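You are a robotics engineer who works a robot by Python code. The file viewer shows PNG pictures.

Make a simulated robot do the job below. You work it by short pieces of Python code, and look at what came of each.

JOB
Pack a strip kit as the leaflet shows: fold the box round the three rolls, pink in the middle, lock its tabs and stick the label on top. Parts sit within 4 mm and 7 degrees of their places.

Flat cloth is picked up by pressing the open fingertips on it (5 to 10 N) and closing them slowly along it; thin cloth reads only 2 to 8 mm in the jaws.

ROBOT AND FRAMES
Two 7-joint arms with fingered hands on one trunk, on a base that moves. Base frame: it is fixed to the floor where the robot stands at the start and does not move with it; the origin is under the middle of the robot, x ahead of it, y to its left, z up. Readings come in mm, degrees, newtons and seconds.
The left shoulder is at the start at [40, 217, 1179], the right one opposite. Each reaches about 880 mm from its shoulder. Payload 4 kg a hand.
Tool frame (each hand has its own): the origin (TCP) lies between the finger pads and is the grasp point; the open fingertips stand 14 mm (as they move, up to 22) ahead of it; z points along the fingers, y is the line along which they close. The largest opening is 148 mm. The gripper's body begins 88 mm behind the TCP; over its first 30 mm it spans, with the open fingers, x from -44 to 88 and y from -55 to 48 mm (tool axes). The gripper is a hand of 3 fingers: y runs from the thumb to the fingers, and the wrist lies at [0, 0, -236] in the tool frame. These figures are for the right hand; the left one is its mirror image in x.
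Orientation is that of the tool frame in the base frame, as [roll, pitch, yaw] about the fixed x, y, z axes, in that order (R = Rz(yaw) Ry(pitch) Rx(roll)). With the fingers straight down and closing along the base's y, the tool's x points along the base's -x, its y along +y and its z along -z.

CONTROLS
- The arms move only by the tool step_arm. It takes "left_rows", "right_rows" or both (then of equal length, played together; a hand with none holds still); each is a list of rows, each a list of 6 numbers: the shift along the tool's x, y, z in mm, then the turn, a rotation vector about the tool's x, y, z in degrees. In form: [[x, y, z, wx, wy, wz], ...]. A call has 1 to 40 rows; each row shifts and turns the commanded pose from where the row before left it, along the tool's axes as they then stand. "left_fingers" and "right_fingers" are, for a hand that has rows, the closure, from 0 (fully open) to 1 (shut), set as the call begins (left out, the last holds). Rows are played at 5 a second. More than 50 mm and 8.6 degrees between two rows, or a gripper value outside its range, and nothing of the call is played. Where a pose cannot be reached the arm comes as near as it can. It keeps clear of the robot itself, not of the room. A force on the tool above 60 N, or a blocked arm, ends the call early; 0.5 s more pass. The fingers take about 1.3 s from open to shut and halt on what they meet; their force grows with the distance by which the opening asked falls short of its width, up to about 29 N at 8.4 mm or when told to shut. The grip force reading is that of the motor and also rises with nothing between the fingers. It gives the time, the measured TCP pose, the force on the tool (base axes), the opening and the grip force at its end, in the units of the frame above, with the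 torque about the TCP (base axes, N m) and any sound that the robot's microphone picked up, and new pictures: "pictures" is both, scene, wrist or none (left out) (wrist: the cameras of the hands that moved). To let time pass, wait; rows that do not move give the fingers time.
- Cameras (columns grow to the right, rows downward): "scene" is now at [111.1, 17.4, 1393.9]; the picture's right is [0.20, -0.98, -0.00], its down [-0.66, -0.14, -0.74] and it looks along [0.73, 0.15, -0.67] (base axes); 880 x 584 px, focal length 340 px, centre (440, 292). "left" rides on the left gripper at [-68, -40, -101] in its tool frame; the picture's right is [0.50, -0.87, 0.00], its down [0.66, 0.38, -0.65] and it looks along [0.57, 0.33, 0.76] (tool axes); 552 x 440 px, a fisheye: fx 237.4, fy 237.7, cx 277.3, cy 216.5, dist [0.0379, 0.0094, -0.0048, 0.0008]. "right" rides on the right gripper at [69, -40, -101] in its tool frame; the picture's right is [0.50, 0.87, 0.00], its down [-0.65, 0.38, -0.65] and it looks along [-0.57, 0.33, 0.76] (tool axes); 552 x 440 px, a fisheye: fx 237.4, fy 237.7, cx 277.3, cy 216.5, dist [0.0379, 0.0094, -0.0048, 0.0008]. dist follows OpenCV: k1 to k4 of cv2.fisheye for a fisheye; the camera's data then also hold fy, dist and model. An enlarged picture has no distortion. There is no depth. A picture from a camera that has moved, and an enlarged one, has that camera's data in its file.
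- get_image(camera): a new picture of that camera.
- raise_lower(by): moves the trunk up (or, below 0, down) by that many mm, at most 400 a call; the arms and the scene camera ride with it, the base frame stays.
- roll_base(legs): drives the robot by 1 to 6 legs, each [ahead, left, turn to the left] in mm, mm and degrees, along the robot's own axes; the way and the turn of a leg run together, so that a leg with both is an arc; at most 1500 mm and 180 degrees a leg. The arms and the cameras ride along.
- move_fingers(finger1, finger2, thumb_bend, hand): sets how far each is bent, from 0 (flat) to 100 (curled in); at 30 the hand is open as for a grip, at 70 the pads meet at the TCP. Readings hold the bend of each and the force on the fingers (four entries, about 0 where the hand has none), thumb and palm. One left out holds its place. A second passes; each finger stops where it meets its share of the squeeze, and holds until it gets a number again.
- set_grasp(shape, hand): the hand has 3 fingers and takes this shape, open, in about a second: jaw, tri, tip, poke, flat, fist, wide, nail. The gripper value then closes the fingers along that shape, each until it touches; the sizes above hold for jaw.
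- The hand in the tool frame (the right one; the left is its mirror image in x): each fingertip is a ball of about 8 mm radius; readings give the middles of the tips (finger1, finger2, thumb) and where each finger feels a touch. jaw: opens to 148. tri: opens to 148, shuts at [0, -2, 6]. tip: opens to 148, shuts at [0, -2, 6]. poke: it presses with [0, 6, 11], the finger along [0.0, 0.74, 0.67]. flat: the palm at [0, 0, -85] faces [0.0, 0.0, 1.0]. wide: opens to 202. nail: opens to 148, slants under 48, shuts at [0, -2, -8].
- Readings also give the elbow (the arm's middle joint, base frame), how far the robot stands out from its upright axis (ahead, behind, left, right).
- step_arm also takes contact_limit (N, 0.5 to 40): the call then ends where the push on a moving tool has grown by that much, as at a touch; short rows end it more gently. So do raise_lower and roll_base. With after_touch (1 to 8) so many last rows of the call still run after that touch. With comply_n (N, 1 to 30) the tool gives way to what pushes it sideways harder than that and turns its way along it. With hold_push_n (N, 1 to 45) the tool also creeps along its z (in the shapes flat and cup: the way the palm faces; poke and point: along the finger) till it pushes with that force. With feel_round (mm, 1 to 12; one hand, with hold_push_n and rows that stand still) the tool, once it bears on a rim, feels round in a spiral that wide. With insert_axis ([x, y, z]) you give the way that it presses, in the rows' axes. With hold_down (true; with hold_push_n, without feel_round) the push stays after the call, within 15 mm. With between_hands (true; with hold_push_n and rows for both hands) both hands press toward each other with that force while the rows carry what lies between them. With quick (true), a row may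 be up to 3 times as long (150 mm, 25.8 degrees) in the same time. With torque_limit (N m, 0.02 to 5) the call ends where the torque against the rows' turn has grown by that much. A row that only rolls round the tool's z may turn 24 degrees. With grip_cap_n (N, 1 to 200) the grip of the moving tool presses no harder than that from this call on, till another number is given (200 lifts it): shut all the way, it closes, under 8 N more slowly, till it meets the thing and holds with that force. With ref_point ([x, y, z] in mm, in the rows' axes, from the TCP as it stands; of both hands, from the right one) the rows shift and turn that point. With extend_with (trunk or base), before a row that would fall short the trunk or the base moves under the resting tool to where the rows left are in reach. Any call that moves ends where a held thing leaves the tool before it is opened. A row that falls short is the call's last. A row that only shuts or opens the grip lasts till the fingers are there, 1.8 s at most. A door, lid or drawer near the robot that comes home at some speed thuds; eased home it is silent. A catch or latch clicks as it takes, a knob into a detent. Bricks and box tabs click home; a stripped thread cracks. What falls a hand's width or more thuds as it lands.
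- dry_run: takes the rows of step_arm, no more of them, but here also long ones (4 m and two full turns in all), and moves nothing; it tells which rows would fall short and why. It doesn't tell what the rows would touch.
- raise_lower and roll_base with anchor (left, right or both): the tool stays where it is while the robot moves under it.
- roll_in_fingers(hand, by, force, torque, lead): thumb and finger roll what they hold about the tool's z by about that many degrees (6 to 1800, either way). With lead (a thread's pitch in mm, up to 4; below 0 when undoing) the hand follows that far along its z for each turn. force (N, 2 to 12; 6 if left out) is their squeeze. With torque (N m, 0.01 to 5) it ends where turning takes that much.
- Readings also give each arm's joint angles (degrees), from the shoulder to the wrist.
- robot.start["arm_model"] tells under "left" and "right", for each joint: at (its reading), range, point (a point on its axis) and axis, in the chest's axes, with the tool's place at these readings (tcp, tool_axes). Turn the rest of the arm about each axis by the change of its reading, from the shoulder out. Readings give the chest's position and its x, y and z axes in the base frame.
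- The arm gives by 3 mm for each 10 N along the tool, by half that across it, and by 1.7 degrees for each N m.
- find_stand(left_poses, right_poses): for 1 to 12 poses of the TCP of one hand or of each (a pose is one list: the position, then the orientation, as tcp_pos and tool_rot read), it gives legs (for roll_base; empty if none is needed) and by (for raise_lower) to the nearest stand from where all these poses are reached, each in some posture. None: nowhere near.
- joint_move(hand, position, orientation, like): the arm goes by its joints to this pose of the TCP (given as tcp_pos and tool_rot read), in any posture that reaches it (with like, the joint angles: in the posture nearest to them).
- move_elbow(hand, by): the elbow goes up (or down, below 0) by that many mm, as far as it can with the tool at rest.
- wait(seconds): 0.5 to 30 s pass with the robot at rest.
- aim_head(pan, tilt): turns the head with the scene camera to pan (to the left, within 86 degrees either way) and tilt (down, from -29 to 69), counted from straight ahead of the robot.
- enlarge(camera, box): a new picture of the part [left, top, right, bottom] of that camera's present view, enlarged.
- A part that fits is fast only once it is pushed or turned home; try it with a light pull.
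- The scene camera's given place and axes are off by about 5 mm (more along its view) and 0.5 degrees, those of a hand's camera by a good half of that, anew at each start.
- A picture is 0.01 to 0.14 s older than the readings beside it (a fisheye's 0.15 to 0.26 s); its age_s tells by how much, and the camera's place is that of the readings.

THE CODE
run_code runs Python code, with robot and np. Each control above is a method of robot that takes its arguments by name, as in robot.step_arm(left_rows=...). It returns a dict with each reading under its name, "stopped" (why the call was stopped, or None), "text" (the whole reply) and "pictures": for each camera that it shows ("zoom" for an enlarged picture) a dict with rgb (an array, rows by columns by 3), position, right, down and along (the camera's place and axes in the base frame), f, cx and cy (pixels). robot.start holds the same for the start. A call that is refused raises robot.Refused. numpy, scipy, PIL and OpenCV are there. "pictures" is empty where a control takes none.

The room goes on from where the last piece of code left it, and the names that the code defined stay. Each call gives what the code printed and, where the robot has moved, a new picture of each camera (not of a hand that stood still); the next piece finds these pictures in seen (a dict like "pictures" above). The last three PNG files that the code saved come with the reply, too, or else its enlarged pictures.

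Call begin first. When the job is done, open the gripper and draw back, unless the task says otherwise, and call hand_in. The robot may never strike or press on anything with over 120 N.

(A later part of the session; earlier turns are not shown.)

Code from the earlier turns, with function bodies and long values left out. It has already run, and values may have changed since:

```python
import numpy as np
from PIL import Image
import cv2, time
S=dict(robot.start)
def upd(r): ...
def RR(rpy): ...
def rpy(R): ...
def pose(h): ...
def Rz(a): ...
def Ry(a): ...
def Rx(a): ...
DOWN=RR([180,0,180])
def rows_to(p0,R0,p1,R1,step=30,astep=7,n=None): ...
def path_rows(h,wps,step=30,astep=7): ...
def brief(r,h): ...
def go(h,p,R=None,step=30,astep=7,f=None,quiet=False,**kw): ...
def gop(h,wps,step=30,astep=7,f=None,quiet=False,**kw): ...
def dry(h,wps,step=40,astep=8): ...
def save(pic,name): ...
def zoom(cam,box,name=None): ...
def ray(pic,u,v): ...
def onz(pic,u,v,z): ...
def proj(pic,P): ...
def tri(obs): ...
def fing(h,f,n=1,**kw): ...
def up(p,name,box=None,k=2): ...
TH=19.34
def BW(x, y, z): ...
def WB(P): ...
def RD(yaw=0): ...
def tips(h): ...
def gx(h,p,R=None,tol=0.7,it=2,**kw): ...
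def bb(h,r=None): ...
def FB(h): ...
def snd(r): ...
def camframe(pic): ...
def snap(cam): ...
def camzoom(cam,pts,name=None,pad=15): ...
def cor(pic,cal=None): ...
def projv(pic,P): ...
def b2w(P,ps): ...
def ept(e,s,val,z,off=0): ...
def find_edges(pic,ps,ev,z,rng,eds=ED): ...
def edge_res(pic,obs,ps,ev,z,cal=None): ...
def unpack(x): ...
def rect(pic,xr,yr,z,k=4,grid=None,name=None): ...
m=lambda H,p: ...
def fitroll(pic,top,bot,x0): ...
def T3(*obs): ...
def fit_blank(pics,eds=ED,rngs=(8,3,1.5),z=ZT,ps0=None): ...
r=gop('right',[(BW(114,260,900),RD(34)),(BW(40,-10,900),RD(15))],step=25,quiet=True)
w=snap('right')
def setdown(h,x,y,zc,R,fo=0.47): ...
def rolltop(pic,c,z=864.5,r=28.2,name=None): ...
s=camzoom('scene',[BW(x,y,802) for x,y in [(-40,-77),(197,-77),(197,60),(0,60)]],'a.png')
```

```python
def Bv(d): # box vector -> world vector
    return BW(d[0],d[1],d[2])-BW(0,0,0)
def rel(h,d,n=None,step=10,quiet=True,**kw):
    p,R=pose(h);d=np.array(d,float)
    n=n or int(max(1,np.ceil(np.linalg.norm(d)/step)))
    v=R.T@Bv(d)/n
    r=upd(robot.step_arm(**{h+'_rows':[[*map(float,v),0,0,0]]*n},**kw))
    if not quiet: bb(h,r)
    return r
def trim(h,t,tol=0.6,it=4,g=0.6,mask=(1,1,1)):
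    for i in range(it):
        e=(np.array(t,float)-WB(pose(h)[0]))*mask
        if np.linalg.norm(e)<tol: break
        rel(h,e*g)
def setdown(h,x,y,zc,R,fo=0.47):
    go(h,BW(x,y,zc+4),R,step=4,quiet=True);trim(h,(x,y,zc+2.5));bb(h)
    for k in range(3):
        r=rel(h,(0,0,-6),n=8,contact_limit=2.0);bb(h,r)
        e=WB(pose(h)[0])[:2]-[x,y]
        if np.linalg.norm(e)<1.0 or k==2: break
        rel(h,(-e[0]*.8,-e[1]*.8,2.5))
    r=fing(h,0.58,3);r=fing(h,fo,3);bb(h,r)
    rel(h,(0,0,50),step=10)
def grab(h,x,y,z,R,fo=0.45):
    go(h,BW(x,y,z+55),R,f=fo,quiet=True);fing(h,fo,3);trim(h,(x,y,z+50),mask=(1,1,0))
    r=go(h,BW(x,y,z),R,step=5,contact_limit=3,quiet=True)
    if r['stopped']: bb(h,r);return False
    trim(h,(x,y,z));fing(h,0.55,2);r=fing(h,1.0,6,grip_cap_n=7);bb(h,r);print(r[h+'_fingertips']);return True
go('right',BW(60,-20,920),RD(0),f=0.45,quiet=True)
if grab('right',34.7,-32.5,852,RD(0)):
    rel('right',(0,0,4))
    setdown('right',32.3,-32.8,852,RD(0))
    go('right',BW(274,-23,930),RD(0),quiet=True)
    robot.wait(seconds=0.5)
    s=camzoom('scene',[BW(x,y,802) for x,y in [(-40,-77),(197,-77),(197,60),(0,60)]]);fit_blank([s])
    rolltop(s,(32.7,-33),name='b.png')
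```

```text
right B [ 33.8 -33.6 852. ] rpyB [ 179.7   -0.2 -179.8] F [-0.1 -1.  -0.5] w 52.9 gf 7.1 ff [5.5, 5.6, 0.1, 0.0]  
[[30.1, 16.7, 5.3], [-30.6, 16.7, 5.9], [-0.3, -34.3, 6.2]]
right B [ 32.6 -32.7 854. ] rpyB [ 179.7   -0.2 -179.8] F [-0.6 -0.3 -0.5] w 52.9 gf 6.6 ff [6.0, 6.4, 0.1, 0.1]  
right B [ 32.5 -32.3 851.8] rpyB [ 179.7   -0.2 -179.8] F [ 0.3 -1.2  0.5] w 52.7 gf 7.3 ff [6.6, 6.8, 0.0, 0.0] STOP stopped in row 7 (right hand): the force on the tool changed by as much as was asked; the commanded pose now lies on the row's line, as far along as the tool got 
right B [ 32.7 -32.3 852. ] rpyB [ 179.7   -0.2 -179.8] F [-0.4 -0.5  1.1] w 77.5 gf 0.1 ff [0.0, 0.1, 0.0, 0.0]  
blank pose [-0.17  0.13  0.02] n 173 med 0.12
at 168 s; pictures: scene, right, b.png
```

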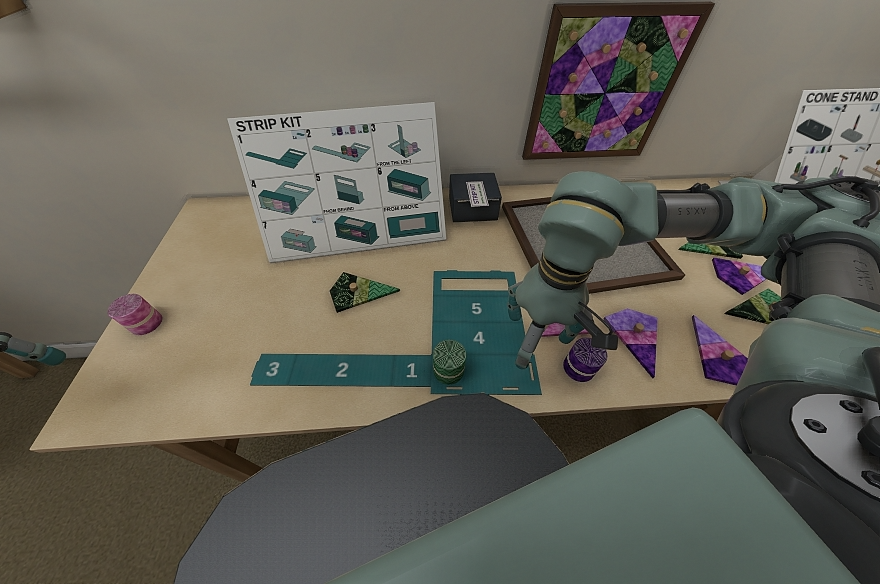

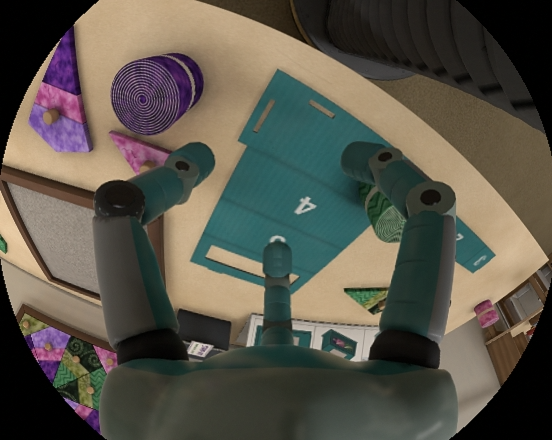

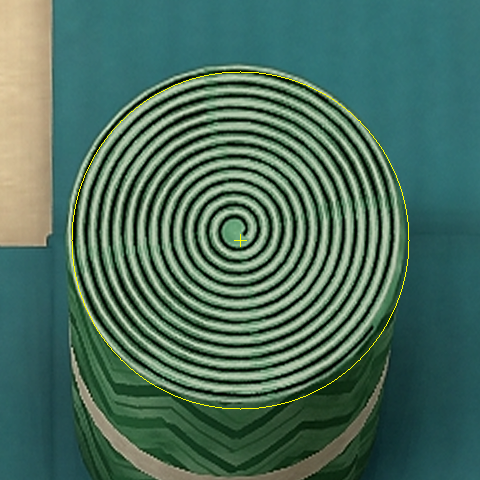

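```python
bb('right');print(S['text'])
```

```text
right B [165.1 -25.6 917.6] rpyB [-179.8   -0.2 -179.8] F [ 0.4 -0.8  0. ] w 77.6 gf 0.1 ff [0.0, 0.0, 0.0, 0.0]  
time: 167.6
left_tcp_pos: [302.0, 468.5, 978.9]
left_tool_rot: [179.9, -0.5, -138.7]
left_wrist_force: [0.5, 0.1, 0.2]
left_torque: [-0.01, 0.0, 0.0]
left_grip_width: 147.4
left_finger_force: 0.0
left_shape: tri
left_bend: [30.0, 30.0, 30.0]
left_finger forces: [0.0, 0.0, 0.0, 0.0, 0.0, 0.0]
left_fingertips: [[-71.0, 40.9, 5.7], [70.9, 40.9, 6.7], [0.4, -81.5, 5.6]]
left_joint angles: [102.7, 65.5, -101.8, 91.1, -120.1, 109.3, -100.8]
left_elbow: [43.0, 355.8, 1216.0]
right_tcp_pos: [650.1, -190.8, 917.6]
right_tool_rot: [-179.8, -0.2, -160.5]
right_wrist_force: [-0.6, -0.6, 0.0]
right_torque: [0.01, 0.01, 0.0]
right_grip_width: 77.6
right_finger_force: 0.1
right_shape: tri
right_bend: [49.0, 49.0, 49.0]
right_finger forces: [0.0, 0.0, 0.0, 0.0, 0.0, 0.0]
right_fingertips: [[40.8, 23.7, 5.5], [-40.1, 23.9, 6.0], [-0.2, -46.8, 6.2]]
right_joint angles: [69.3, 66.1, -72.5, 144.6, -135.9, 118.0, 149.7]
right_elbow: [754.0, -448.9, 1130.0]
right hand out of reach, approached as far as the arm can: row 6 (row 6: joint 4 at its end (1 is at the shoulder); short by 28.0 mm and 0.0 degrees)
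right joints allow a turn about the tool's z of: [50.0, -340.0]
trunk travel left (down, up): [-354.0, 152.0]
robot x, y, heading: [244.1, -187.2, 42.1]
stands out: [578.0, 276.0, 605.0, 605.0]
chest position: [245.2, -182.7, 1182.8]
chest axes: [[0.7444, 0.6678, -0.0039], [-0.6678, 0.7444, -0.0006], [0.0025, 0.0031, 1.0]]
head pan, tilt: [-21.9, 51.9]
at 168 s; pictures: none, as the robot has not moved
```

```python
def snd(r):
    return ' | '.join(l for l in r['text'].split('\n') if any(k in l for k in('sound','heard','click','thud','reach','short','slip','left the')))
rel('right',(0,0,60))
r=upd(robot.roll_base(legs=[[0,0,-22.7],[-15,30,0]]));print(r['stopped'],r['robot x, y, heading'],WB([*r['robot x, y, heading'][:2],0]))
upd(robot.aim_head(pan=10,tilt=52))
pk=WB(np.array([481,542,862.]));print(pk)
go('left',BW(pk[0]+30,pk[1]-30,960),RD(0),f=0.4,quiet=True);bb('left')
robot.wait(seconds=0.5)
s=camzoom('scene',[BW(pk[0]+a,pk[1]+b,z) for a in(-45,45) for b in(-45,45) for z in(800,865)],'a.png',pad=3)
w=camzoom('left',[BW(pk[0]+a,pk[1]+b,z) for a in(-45,45) for b in(-45,45) for z in(800,865)],'b.png',pad=3)
rolltop(w,pk,862.3,name='c.png');
```

```text
None [218.8, -167.4, 18.8] [   0.2 -424.8    0. ]
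[-582.3   57.6  862. ]
left B [-552.8   27.9  959.6] rpyB [-179.9   -0.5  179.9] F [ 0.1 -0.3 -0.5] w 88.4 gf 0.1 ff [0.0, 0.0, 0.0, 0.0]
at 176 s; pictures: scene, right, left, a.png, b.png, c.png
```

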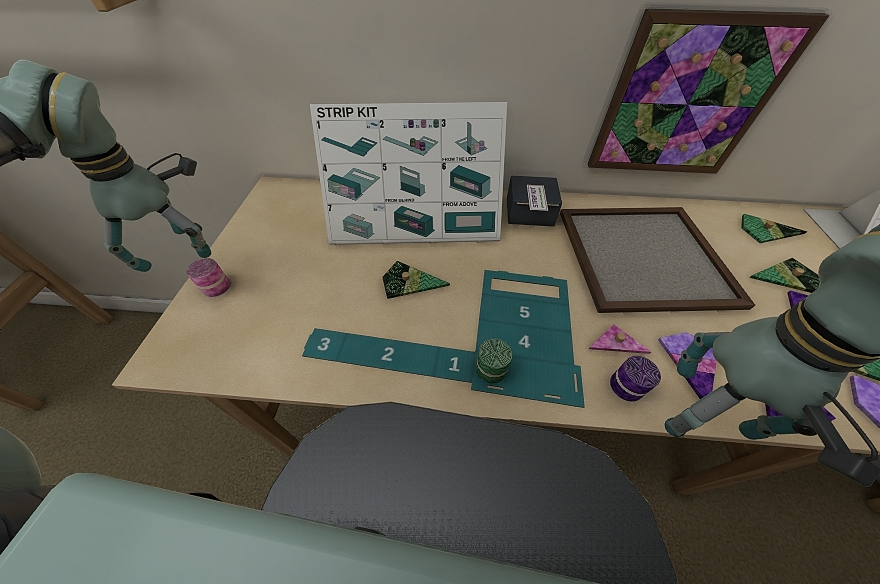

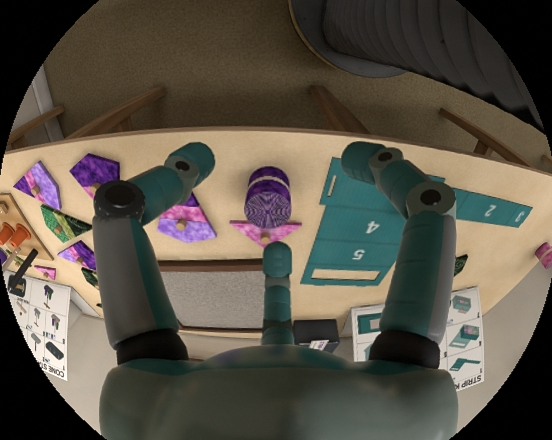

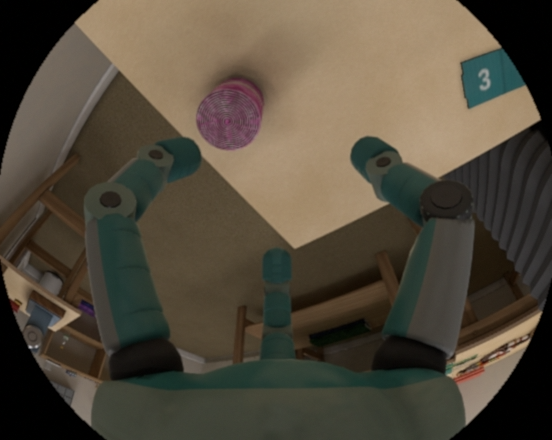

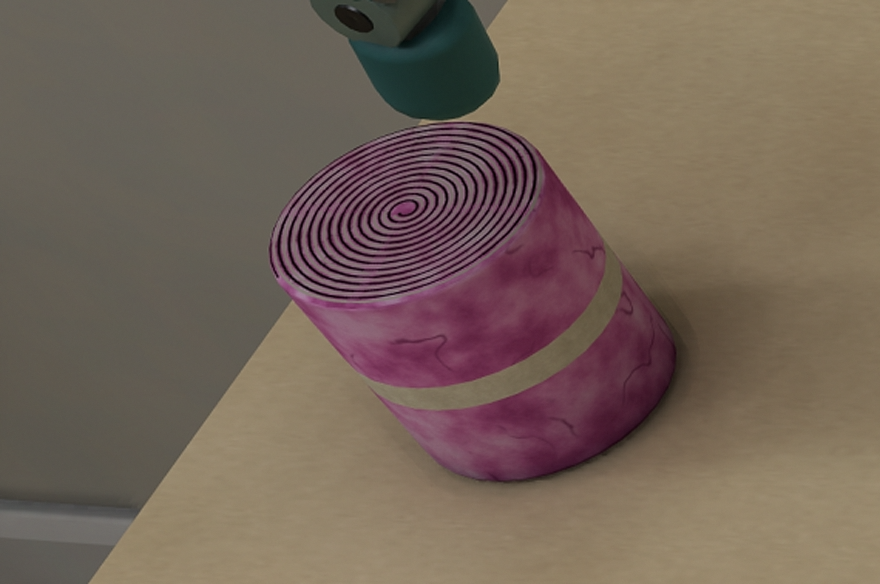

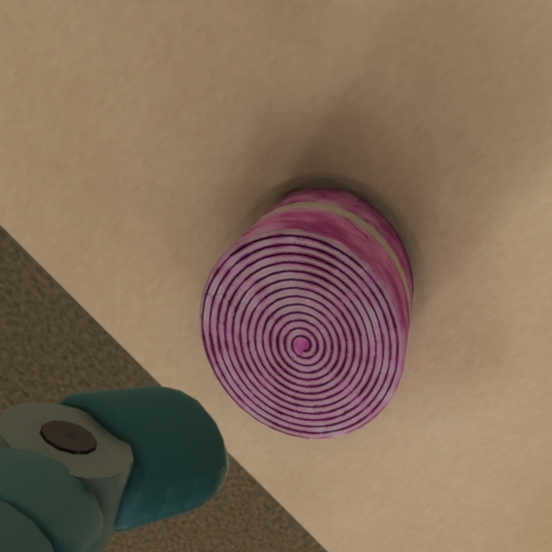

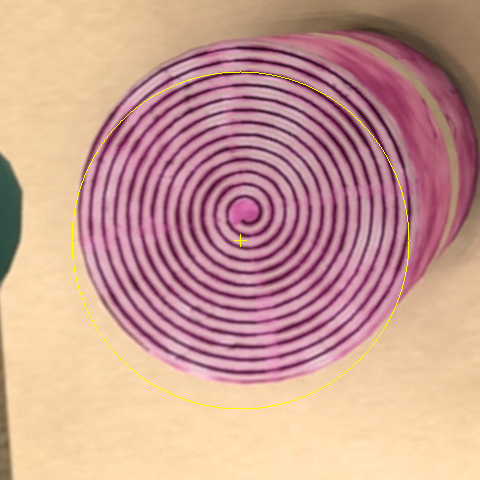

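```python
print(T3((s,405,208),(w,302,346)))
dry('left',[(BW(-581,62.3,850),RD(0)),(BW(-570,50,940),RD(0)),(BW(95,-33,940),RD(0)),(BW(92,-33,852),RD(0))])
if grab('left',-581,62.3,850,RD(0)):
    r=rel('left',(0,0,30),step=8,quiet=False)
    r=gop('left',[(BW(-540,40,945),RD(0)),(BW(100,-33,945),RD(0))],quiet=True);bb('left',r)
    upd(robot.aim_head(pan=0,tilt=52))
```

```text
(array([-579.2,   63.8,  864.9]), array([1.8, 1.8]))
every row is in reach
left fingertips at the last pose, as now bent (base frame): [[654.0, -85.0, 845.0], [569.0, -115.0, 845.0], [638.0, -174.0, 845.0]]
left B [-580.9   62.4  848.4] rpyB [180.    0.3 180. ] F [ 0.5 -0.1 -0.8] w 51.6 gf 7.0 ff [5.8, 6.6, 0.0, 0.1]  
[[-30.4, 16.8, 6.6], [29.1, 17.9, 6.2], [0.3, -34.0, 6.2]]
left B [-580.4   63.5  878.1] rpyB [180.    0.3 180. ] F [ 0.3 -0.2 -0.4] w 51.6 gf 7.2 ff [5.7, 6.7, 0.0, 0.0]  
left B [102.  -30.4 943. ] rpyB [ 179.9   -0.1 -179.6] F [ 0.1  0.3 -0.6] w 51.7 gf 7.3 ff [6.6, 6.1, 0.0, 0.0]
at 196 s; pictures: scene, left
```

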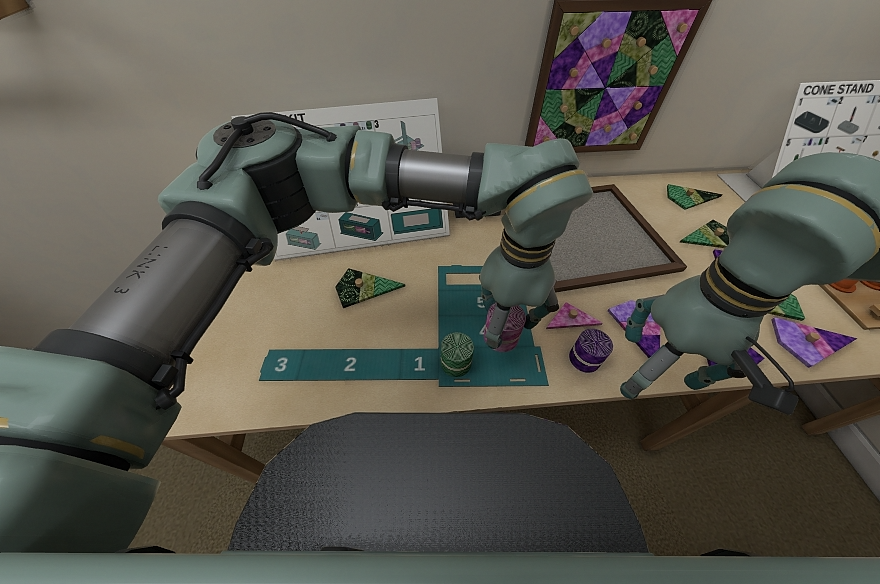

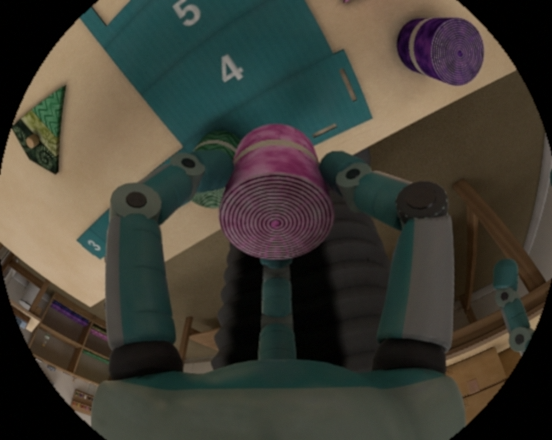

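```python
w=snap('left');fit_blank([w])
r=go('left',BW(99,-33,860),RD(0),step=10,quiet=True);bb('left',r)
setdown('left',92.2,-33,850.5,RD(0))
go('left',BW(-150,0,960),RD(0),quiet=True)
robot.wait(seconds=0.5)
s=camzoom('scene',[BW(x,y,802) for x,y in [(-40,-77),(320,-77),(320,70),(0,70)]],'a.png');fit_blank([s])
Image.fromarray(np.hstack([rolltop(s,(32.7,-33)),rolltop(s,(92,-33)),rolltop(s,(274.4,-23.3),862.3)])).save('b.png')
```

```text
blank pose [-1.91  1.71  0.13] n 142 med 0.2
left B [ 99.7 -33.9 861.1] rpyB [179.9  -0.2 179.9] F [ 0.6 -0.  -1.4] w 51.8 gf 7.3 ff [5.8, 6.7, 0.0, 0.1]  
left B [ 93.  -33.6 854. ] rpyB [-179.7    0.1  179.9] F [-1.1 -0.5 -0.3] w 51.8 gf 7.1 ff [6.5, 6.0, 0.0, 0.1]  
left B [ 91.8 -31.5 851.5] rpyB [-179.7    0.1  179.9] F [ 0.5  0.  -0.2] w 51.8 gf 7.2 ff [6.4, 6.5, 0.1, 0.0] STOP stopped in row 6 (left hand): the force on the tool changed by as much as was asked; the commanded pose now lies on the row's line, as far along as the tool got 
left B [ 91.6 -32.5 851. ] rpyB [-179.7    0.1  179.9] F [-0.3  0.4 -0.3] w 51.7 gf 7.1 ff [6.7, 6.5, 0.0, 0.0] STOP stopped in row 8 (left hand): the force on the tool changed by as much as was asked; the commanded pose now lies on the row's line, as far along as the tool got 
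left B [ 91.5 -32.6 850.7] rpyB [-179.7    0.1  179.9] F [ 0.3 -0.4 -0.3] w 77.6 gf 0.1 ff [0.0, 0.0, 0.0, 0.0]  
blank pose [-0.08 -0.05  0.02] n 317 med 0.08
at 213 s; pictures: scene, left, a.png, b.png
```

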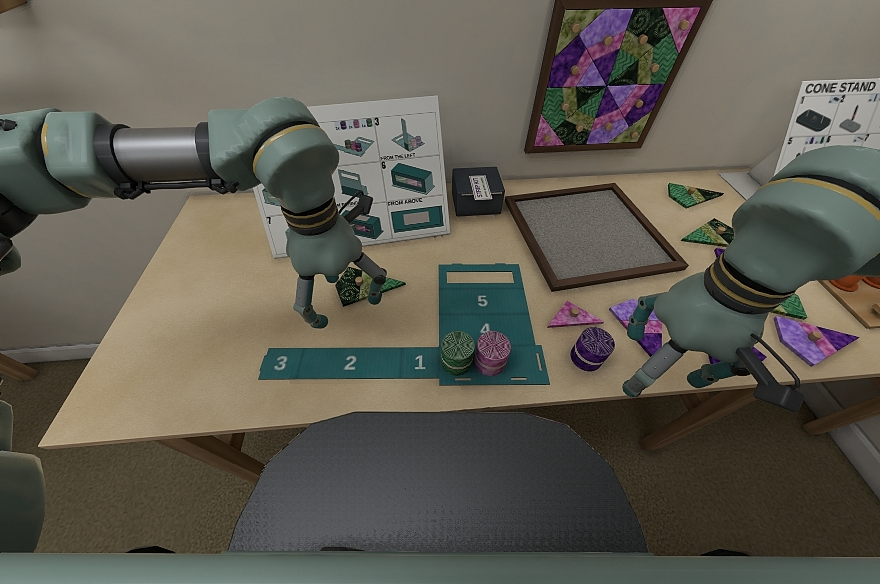

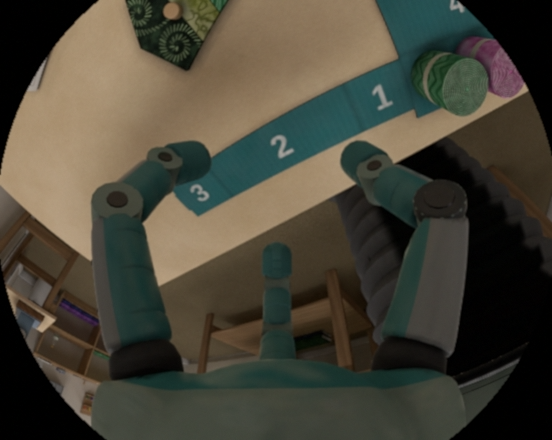

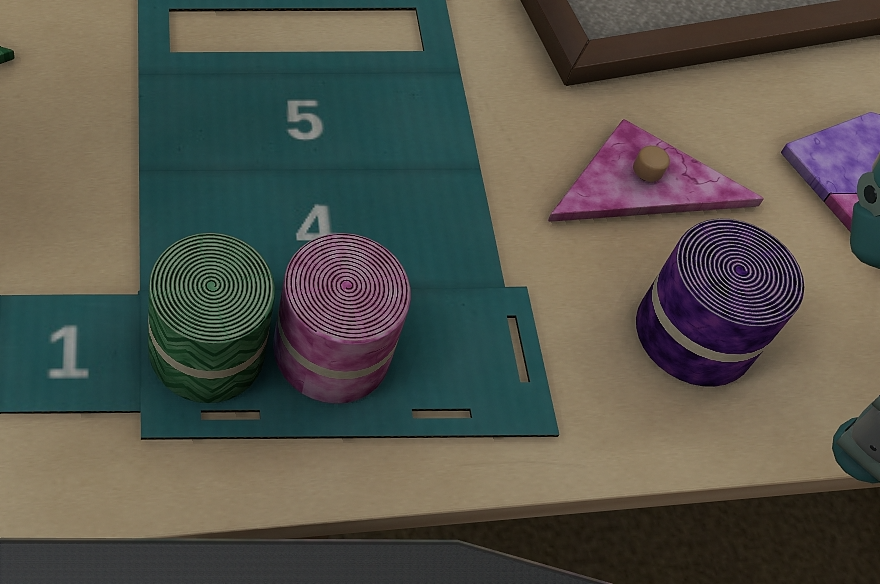

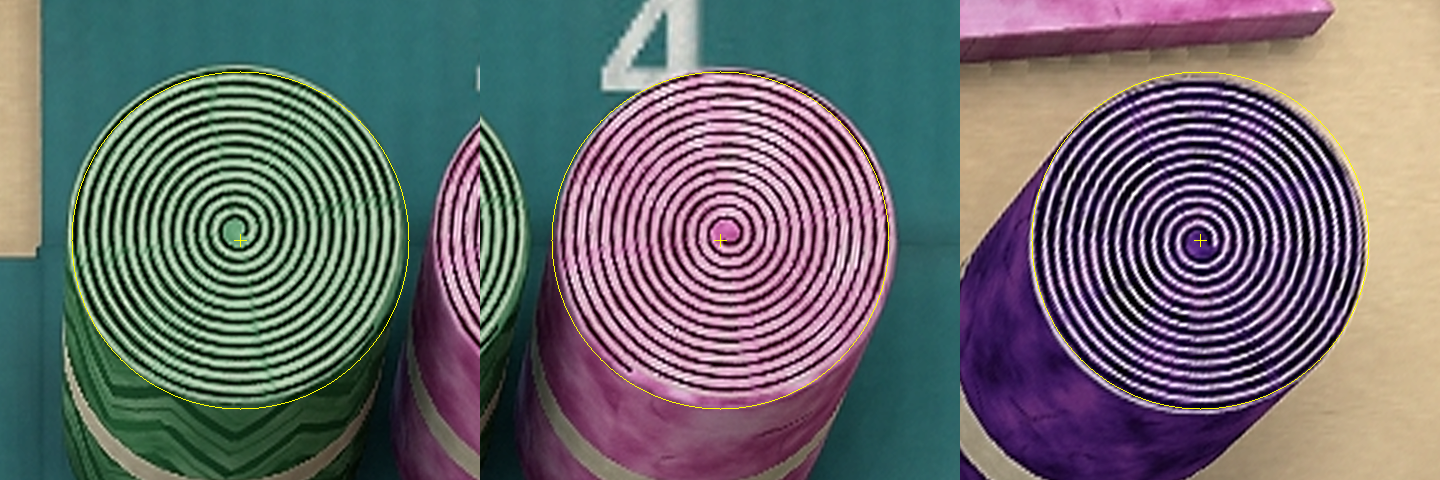

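```python
dry('right',[(BW(274.2,-23.8,930),RD(0)),(BW(274.2,-23.8,850),RD(0)),(BW(151.3,-33,852),RD(0))])
go('right',BW(274.2,-23.8,940),RD(0),quiet=True)
if grab('right',274.2,-23.8,850,RD(0)):
    r=rel('right',(0,0,16),step=8,quiet=False)
    r=go('right',BW(160,-33,864),RD(0),step=15,quiet=True);bb('right',r)
    setdown('right',151.6,-33,851.5,RD(0))
    go('right',BW(300,30,960),RD(0),quiet=True)
    robot.wait(seconds=0.5)
    s=camzoom('scene',[BW(x,y,802) for x,y in [(-40,-77),(220,-77),(220,70),(0,70)]],'a.png');fit_blank([s])
    Image.fromarray(np.hstack([rolltop(s,(32.7,-33)),rolltop(s,(92,-33)),rolltop(s,(151.3,-33))])).save('b.png')
```

```text
every row is in reach
right fingertips at the last pose, as now bent (base frame): [[592.0, -170.0, 847.0], [668.0, -143.0, 847.0], [654.0, -224.0, 847.0]]
right B [273.9 -23.7 849.9] rpyB [-179.7    0.3  179.7] F [0.2 0.2 0.3] w 52.5 gf 7.0 ff [5.3, 5.7, 0.1, 0.0]  
[[30.3, 15.4, 4.7], [-30.4, 17.3, 5.5], [-0.2, -33.3, 5.8]]
right B [273.6 -25.6 866.2] rpyB [-179.8    0.3  179.7] F [-0.  -0.4 -0.3] w 51.5 gf 6.8 ff [5.4, 6.7, 0.0, 0.0]  
right B [161.7 -33.5 863.5] rpyB [-179.7   -0.5 -179.7] F [ 0.  -0.9 -0.8] w 51.7 gf 6.6 ff [5.6, 6.4, 0.0, 0.0]  
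right B [149.7 -33.8 855. ] rpyB [ 179.7    0.1 -179.8] F [ 0.3 -0.9 -0.6] w 51.7 gf 7.7 ff [5.5, 6.3, 0.1, 0.0]  
right B [149.4 -33.3 851.2] rpyB [ 179.8    0.  -179.8] F [0.2 0.3 0.3] w 51.8 gf 6.5 ff [5.5, 6.4, 0.0, 0.1] STOP stopped in row 6 (right hand): the force on the tool changed by as much as was asked; the commanded pose now lies on the row's line, as far along as the tool got 
right B [152.5 -32.9 853. ] rpyB [ 179.8    0.1 -179.8] F [-0.9  0.   0.5] w 52.1 gf 6.7 ff [5.7, 6.5, 0.1, 0.0] STOP stopped in row 7 (right hand): the force on the tool changed by as much as was asked; the commanded pose now lies on the row's line, as far along as the tool got 
right B [152.6 -32.9 852.7] rpyB [ 179.7    0.  -179.8] F [-0.2  0.3  0.1] w 77.8 gf 0.2 ff [0.1, 0.0, 0.1, 0.0]  
blank pose [-0.08 -0.02  0.03] n 182 med 0.12
at 244 s; pictures: scene, right, a.png, b.png
```

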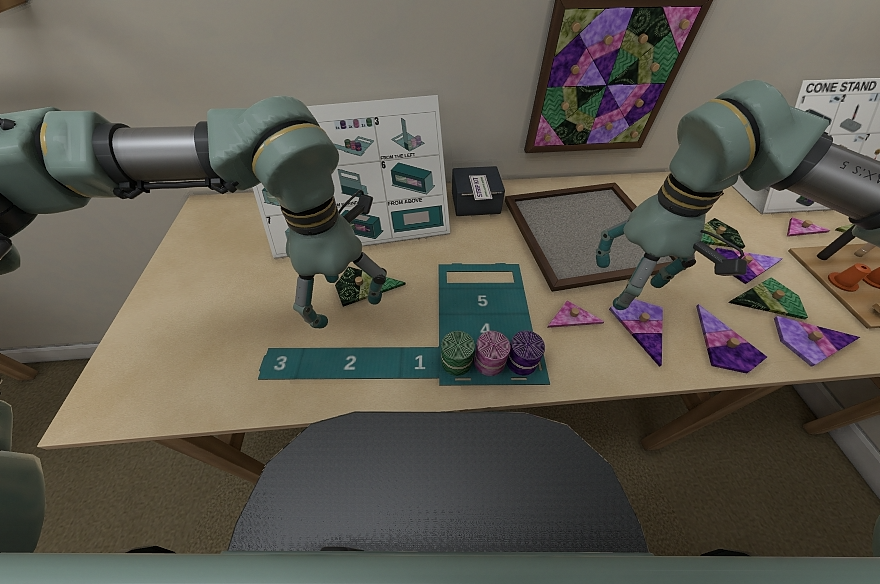

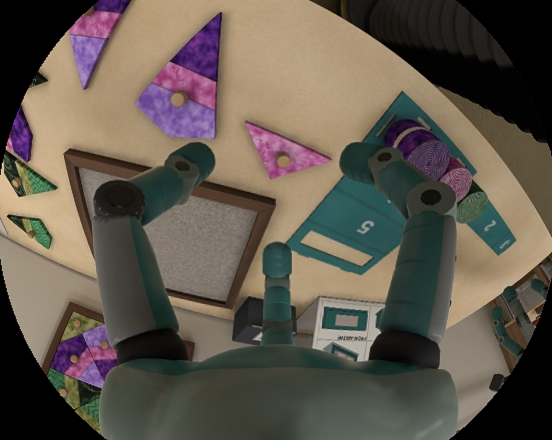

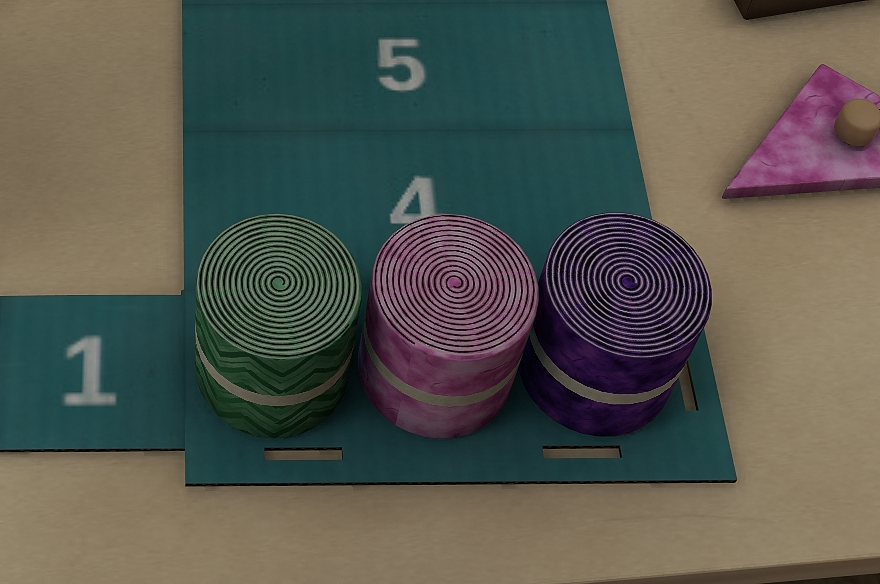

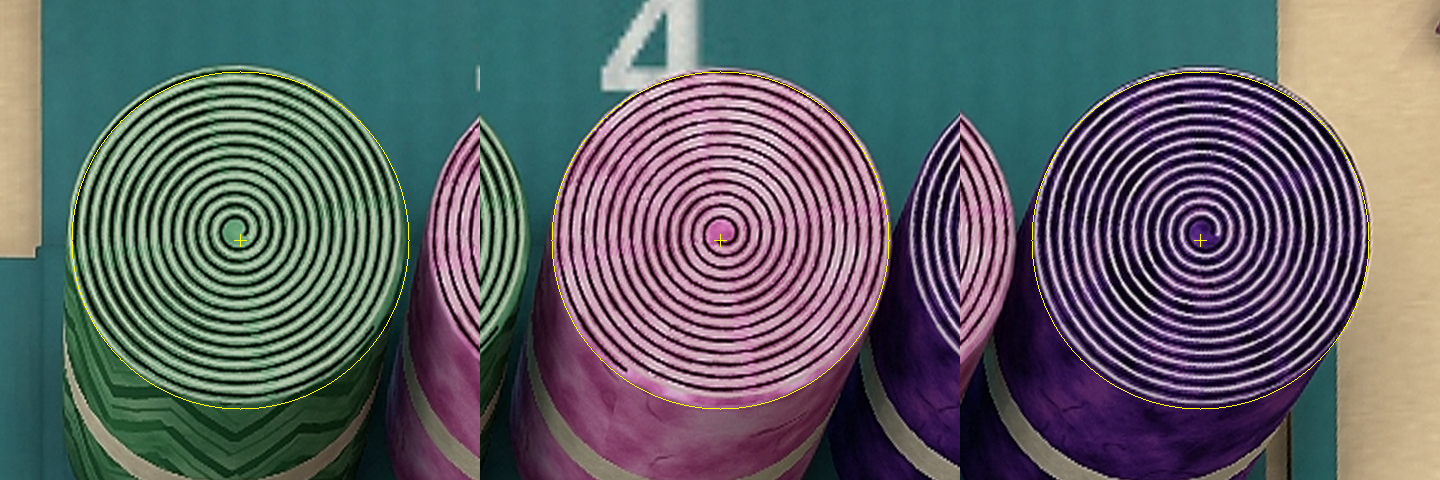

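```python
upd(robot.set_grasp(shape='nail',hand='left'))
R=Rz(TH)@Ry(-35)@DOWN
r=go('left',BW(-120,-20,1090),R,f=0.72,quiet=True);fing('left',0.72,3);bb('left',r)
T=tips('left');print(S['left_fingertips'])
z=camzoom('scene',[t for t in T],'a.png',pad=18)
p,R=pose('left')
z=camzoom('left',[t for t in T],'b.png',pad=35)
```

```text
left B [-120.   -20.5 1089.3] rpyB [179.8  35.1 179.7] F [0.3 0.2 0.4] w 41.5 gf 0.1 ff [0.0, 0.1, 0.0, 0.1]  
[[-25.2, 13.9, -8.3], [25.3, 14.1, -8.3], [0.5, -28.6, -8.2]]
at 248 s; pictures: scene, left, a.png, b.png
```

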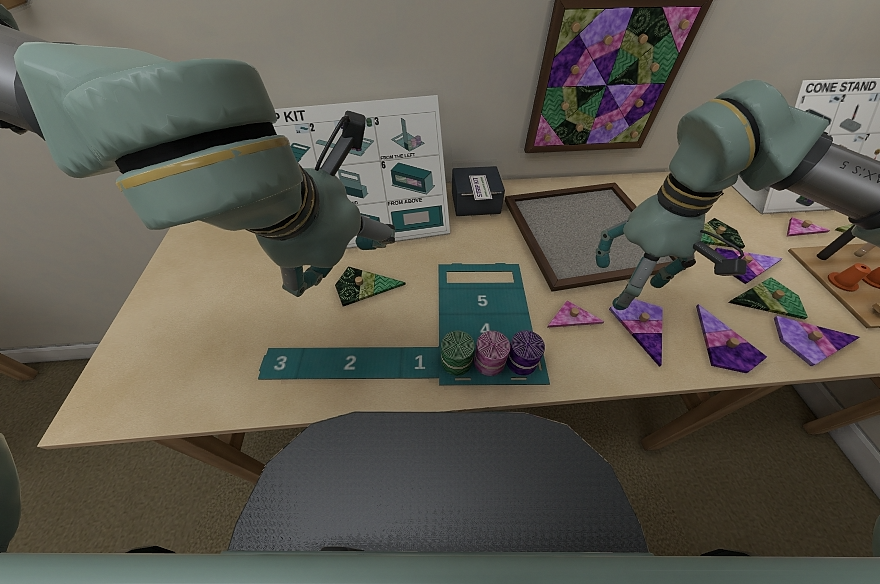

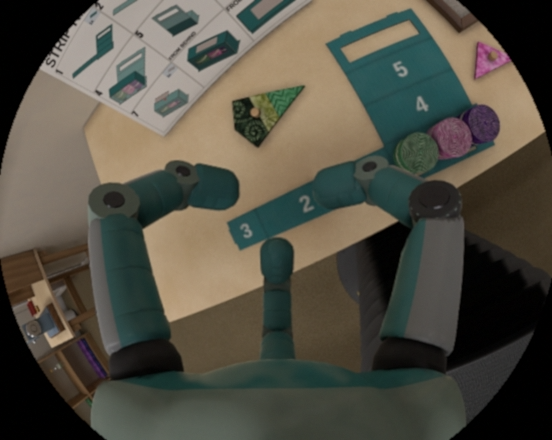

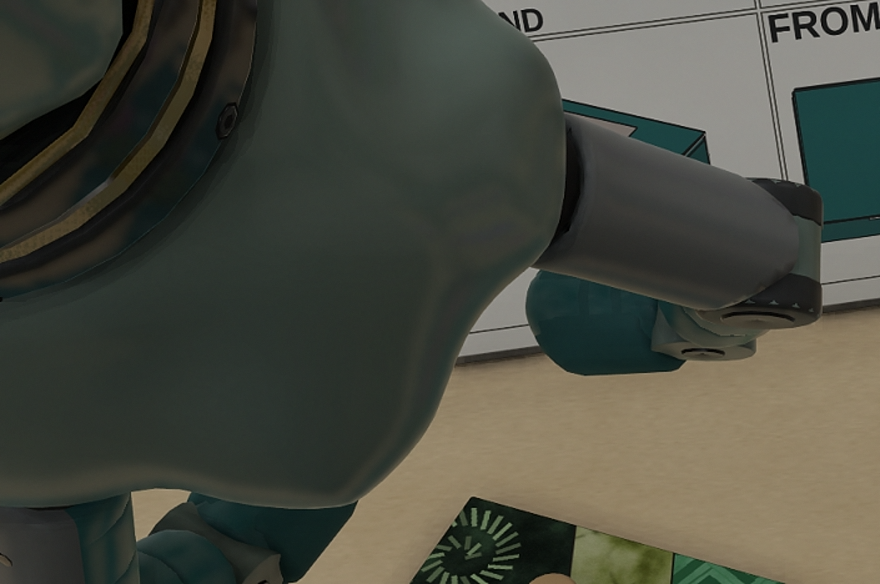

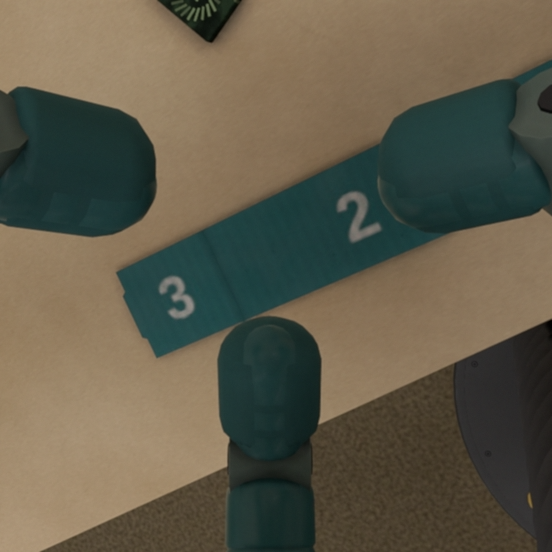

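```python
def TB(h): return np.array([WB(t) for t in tips(h)])
def touches(h):
    p,R=pose(h);t=S.get(h+'_touch');return t
go('right',BW(125,95,900),RD(75),f=0.62,quiet=True)
r=go('right',BW(125,95,826),RD(75),step=15,quiet=True)
r=rel('right',(0,0,-14),n=10,contact_limit=3,quiet=False)
r=upd(robot.step_arm(right_rows=[[0]*6]*6,hold_push_n=8,hold_down=True));bb('right',r)
# left: thumb at the front, pointing +y
def RS(tilt,yaw=0): return Rz(TH+yaw)@Ry(-tilt)@Rz(-90)@DOWN
go('left',BW(-400,60,900),RS(0),quiet=True);bb('left')
for tilt in (0,10,-10):
    go('left',BW(-400,60,822),RS(tilt),quiet=True)
    r=rel('left',(0,0,-26),n=20,contact_limit=3)
    r=upd(robot.step_arm(left_rows=[[0]*6]*4,hold_push_n=3));bb('left',r)
    print(tilt,TB('left').tolist() and TB('left')[:,2],r['left_fingertips'],r.get('left_touch'),r['left_finger forces'])
    rel('left',(0,0,15))
```

```text
right B [125.2  94.  817.8] rpyB [-179.9   -0.1 -105.1] F [ 0.6 -0.1  1.2] w 55.7 gf 0.0 ff [0.4, 0.7, 0.1, 0.1] STOP stopped in row 8 (right hand): the force on the tool changed by as much as was asked; the commanded pose now lies on the row's line, as far along as the tool got 
right B [125.1  94.2 817.4] rpyB [-179.9    0.1 -105.1] F [ 0.2 -2.   7.7] w 56.0 gf 0.0 ff [3.3, 5.8, 0.0, 0.1]  
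left B [-398.9   63.   903.3] rpyB [-179.9    0.1   90.1] F [ 0.1 -0.6  0.2] w 41.5 gf 0.1 ff [0.0, 0.1, 0.0, 0.0]  
left B [-400.4   59.5  798.7] rpyB [179.9   0.   90.1] F [ 0.3 -0.4  3.4] w 40.8 gf 0.0 ff [2.3, 1.1, 0.1, 0.0]  
0 [807.1 807.  806.9] [[-25.1, 13.7, -8.4], [23.3, 13.0, -8.3], [0.5, -28.6, -8.2]] [[-21.1, 12.1, 0.2], [21.2, 11.1, 0.3], None] [2.3, 1.1, 0.1, 0.0, 0.0, 0.1]
left B [-399.    59.7  804.6] rpyB [170.1   0.   90. ] F [-0.8 -0.2  3.7] w 41.2 gf 0.1 ff [0.0, 0.1, 0.0, 0.0]  
10 [815.2 813.9 807.6] [[-24.9, 15.1, -8.1], [25.4, 13.9, -7.0], [-0.2, -28.1, -8.0]] [None, None, [-0.3, -30.1, -1.2]] [0.0, 0.1, 0.0, 0.0, 3.6, 0.0]
left B [-400.5   59.6  800.9] rpyB [-174.7    0.2   90.1] F [ 0.5 -0.3  3.4] w 41.7 gf 0.1 ff [1.7, 1.5, 0.0, 0.0]  
-10 [807.7 807.7 811.8] [[-25.0, 13.7, -8.0], [24.7, 15.2, -8.3], [0.1, -28.5, -8.3]] [[-19.6, 14.9, -0.1], [19.1, 16.9, -0.4], None] [1.7, 1.5, 0.0, 0.0, 0.0, 0.0]
at 282 s; pictures: scene, right, left
```

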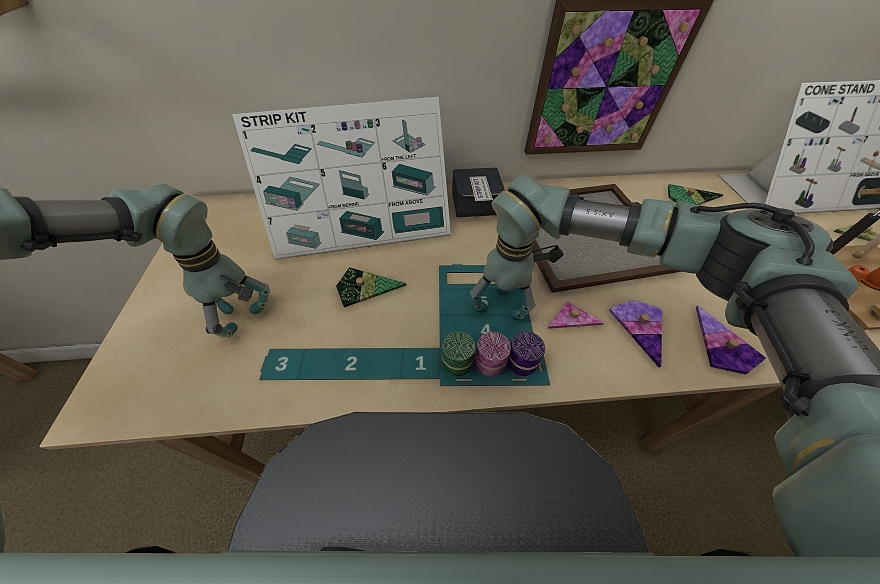

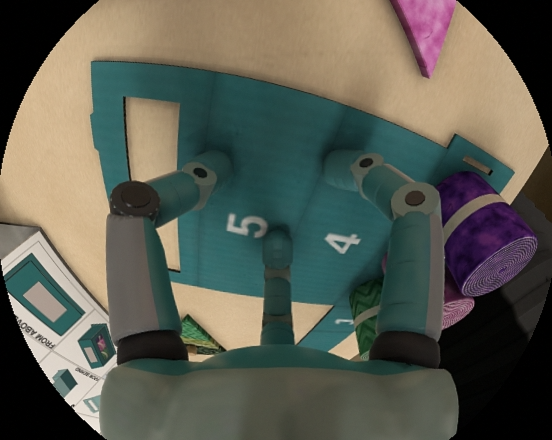

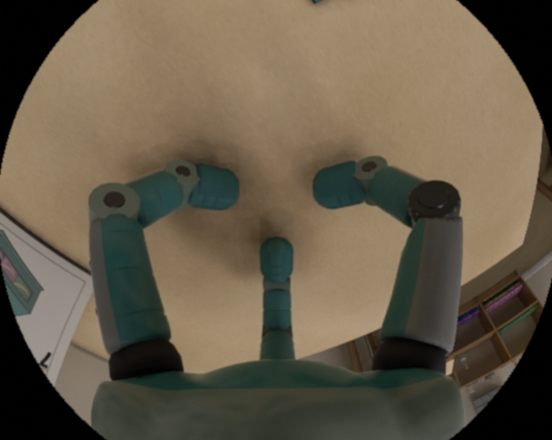

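```python
rel('left',(0,0,90),step=20)
rel('right',(0,0,40),step=10)
dry('right',[(BW(125,95,930),RD(75)),(BW(-130,-43,930),RD(90)),(BW(-130,-43,815),RD(90))])
r=gop('right',[(BW(100,95,930),RD(75)),(BW(-130,-44,930),RD(90)),(BW(-130,-44,835),RD(90))],f=0.33,quiet=True)
fing('right',0.33,2);trim('right',(-130,-44,828));bb('right',r)
print(TB('right'))
r=rel('right',(0,0,-18),n=14,contact_limit=3,quiet=False)
r=upd(robot.step_arm(right_rows=[[0]*6]*4,hold_push_n=3));bb('right',r);print(TB('right'),r.get('right_touch'))
camzoom('scene',[BW(-220,-90,800),BW(-40,30,800),BW(-130,-44,900)],'a.png');
```

```text
every row is in reach
right fingertips at the last pose, as now bent (base frame): [[528.0, 45.0, 809.0], [508.0, 105.0, 809.0], [569.0, 93.0, 809.0]]
right B [-129.7  -44.3  828.6] rpyB [179.8  -0.2 -89.9] F [-0.3 -0.3  0.7] w 97.3 gf 0.0 ff [0.0, 0.0, 0.0, 0.0]  
[[ -80.4  -72.8  823.1]
 [-178.6  -72.3  822.8]
 [-129.9   13.6  822.1]]
right B [-129.   -44.9  814.6] rpyB [179.8  -0.1 -89.9] F [-0.4  0.  -0.5] w 98.5 gf 0.1 ff [0.0, 0.1, 0.1, 0.1] STOP stopped in row 13 (right hand): the force on the tool changed by as much as was asked; the commanded pose now lies on the row's line, as far along as the tool got 
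right B [-130.6  -44.7  815. ] rpyB [179.8   0.1 -90. ] F [ 0.2 -0.6  4.2] w 98.4 gf 0.1 ff [0.4, 2.9, 0.1, 0.0]  
[[ -81.3  -73.4  809.2]
 [-180.5  -74.1  808.6]
 [-130.8   13.2  808.5]] [[52.6, 26.6, 15.1], [-53.3, 28.5, 15.5], None]
at 295 s; pictures: scene, right, left, a.png
```

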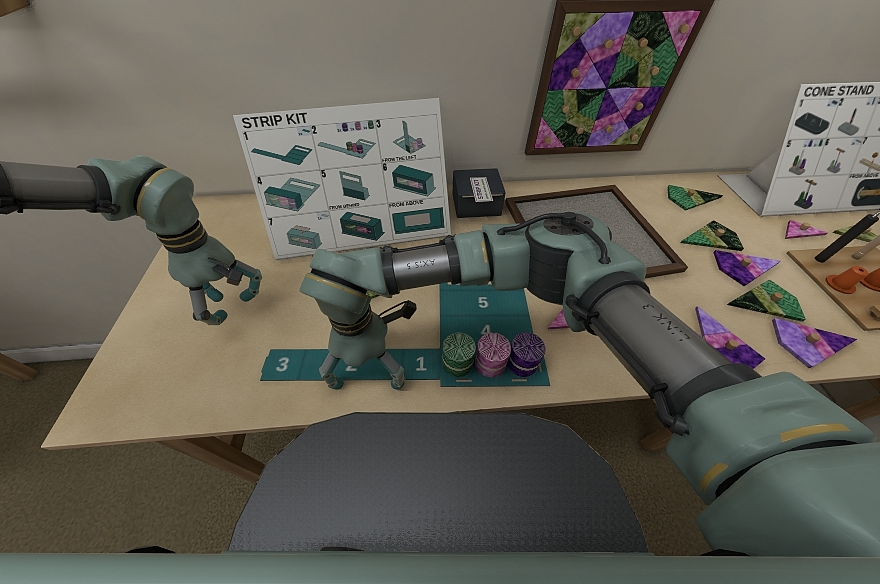

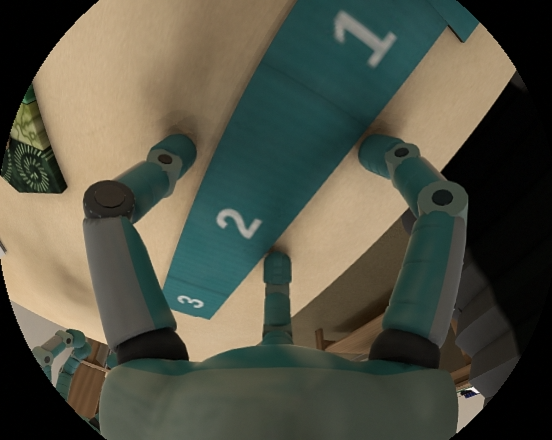

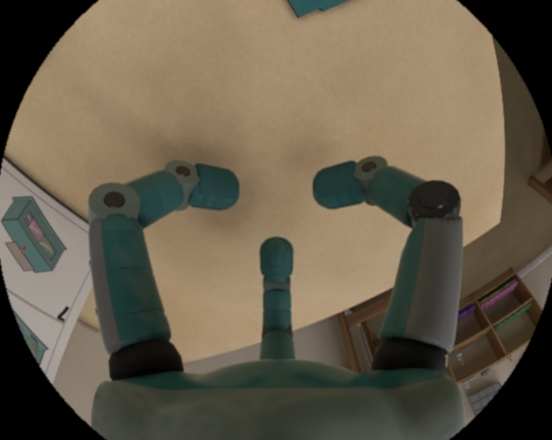

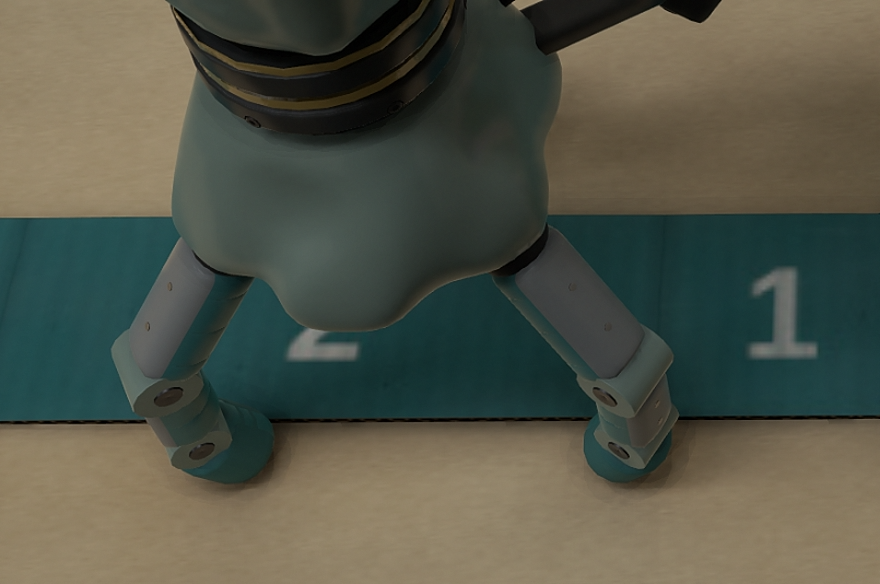

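```python
r=upd(robot.step_arm(right_rows=[[0]*6]*8,right_fingers=0.75,hold_push_n=3,grip_cap_n=6));bb('right',r);print(TB('right'),r['right_fingertips'],r.get('right_touch'),r['right_finger forces'])
camzoom('scene',[BW(-220,-90,800),BW(-40,30,800),BW(-130,-44,900)],'a.png');
```

```text
right B [-130.3  -45.2  815.9] rpyB [180.   -0.1 -89.9] F [-0.4 -1.1  3.1] w 66.0 gf 6.0 ff [1.7, 2.2, 0.1, 0.0]  
[[ -99.5  -64.9  811.1]
 [-158.8  -63.4  810.5]
 [-130.4   -0.3  810.6]] [[30.7, 19.7, 4.9], [-28.6, 18.1, 5.4], [-0.1, -44.9, 5.3]] [[31.2, 15.4, 14.2], [-28.9, 14.7, 14.3], [-1.5, -46.2, 12.9]] [1.7, 2.2, 0.1, 0.0, 3.9, 0.0]
at 297 s; pictures: scene, right, a.png
```

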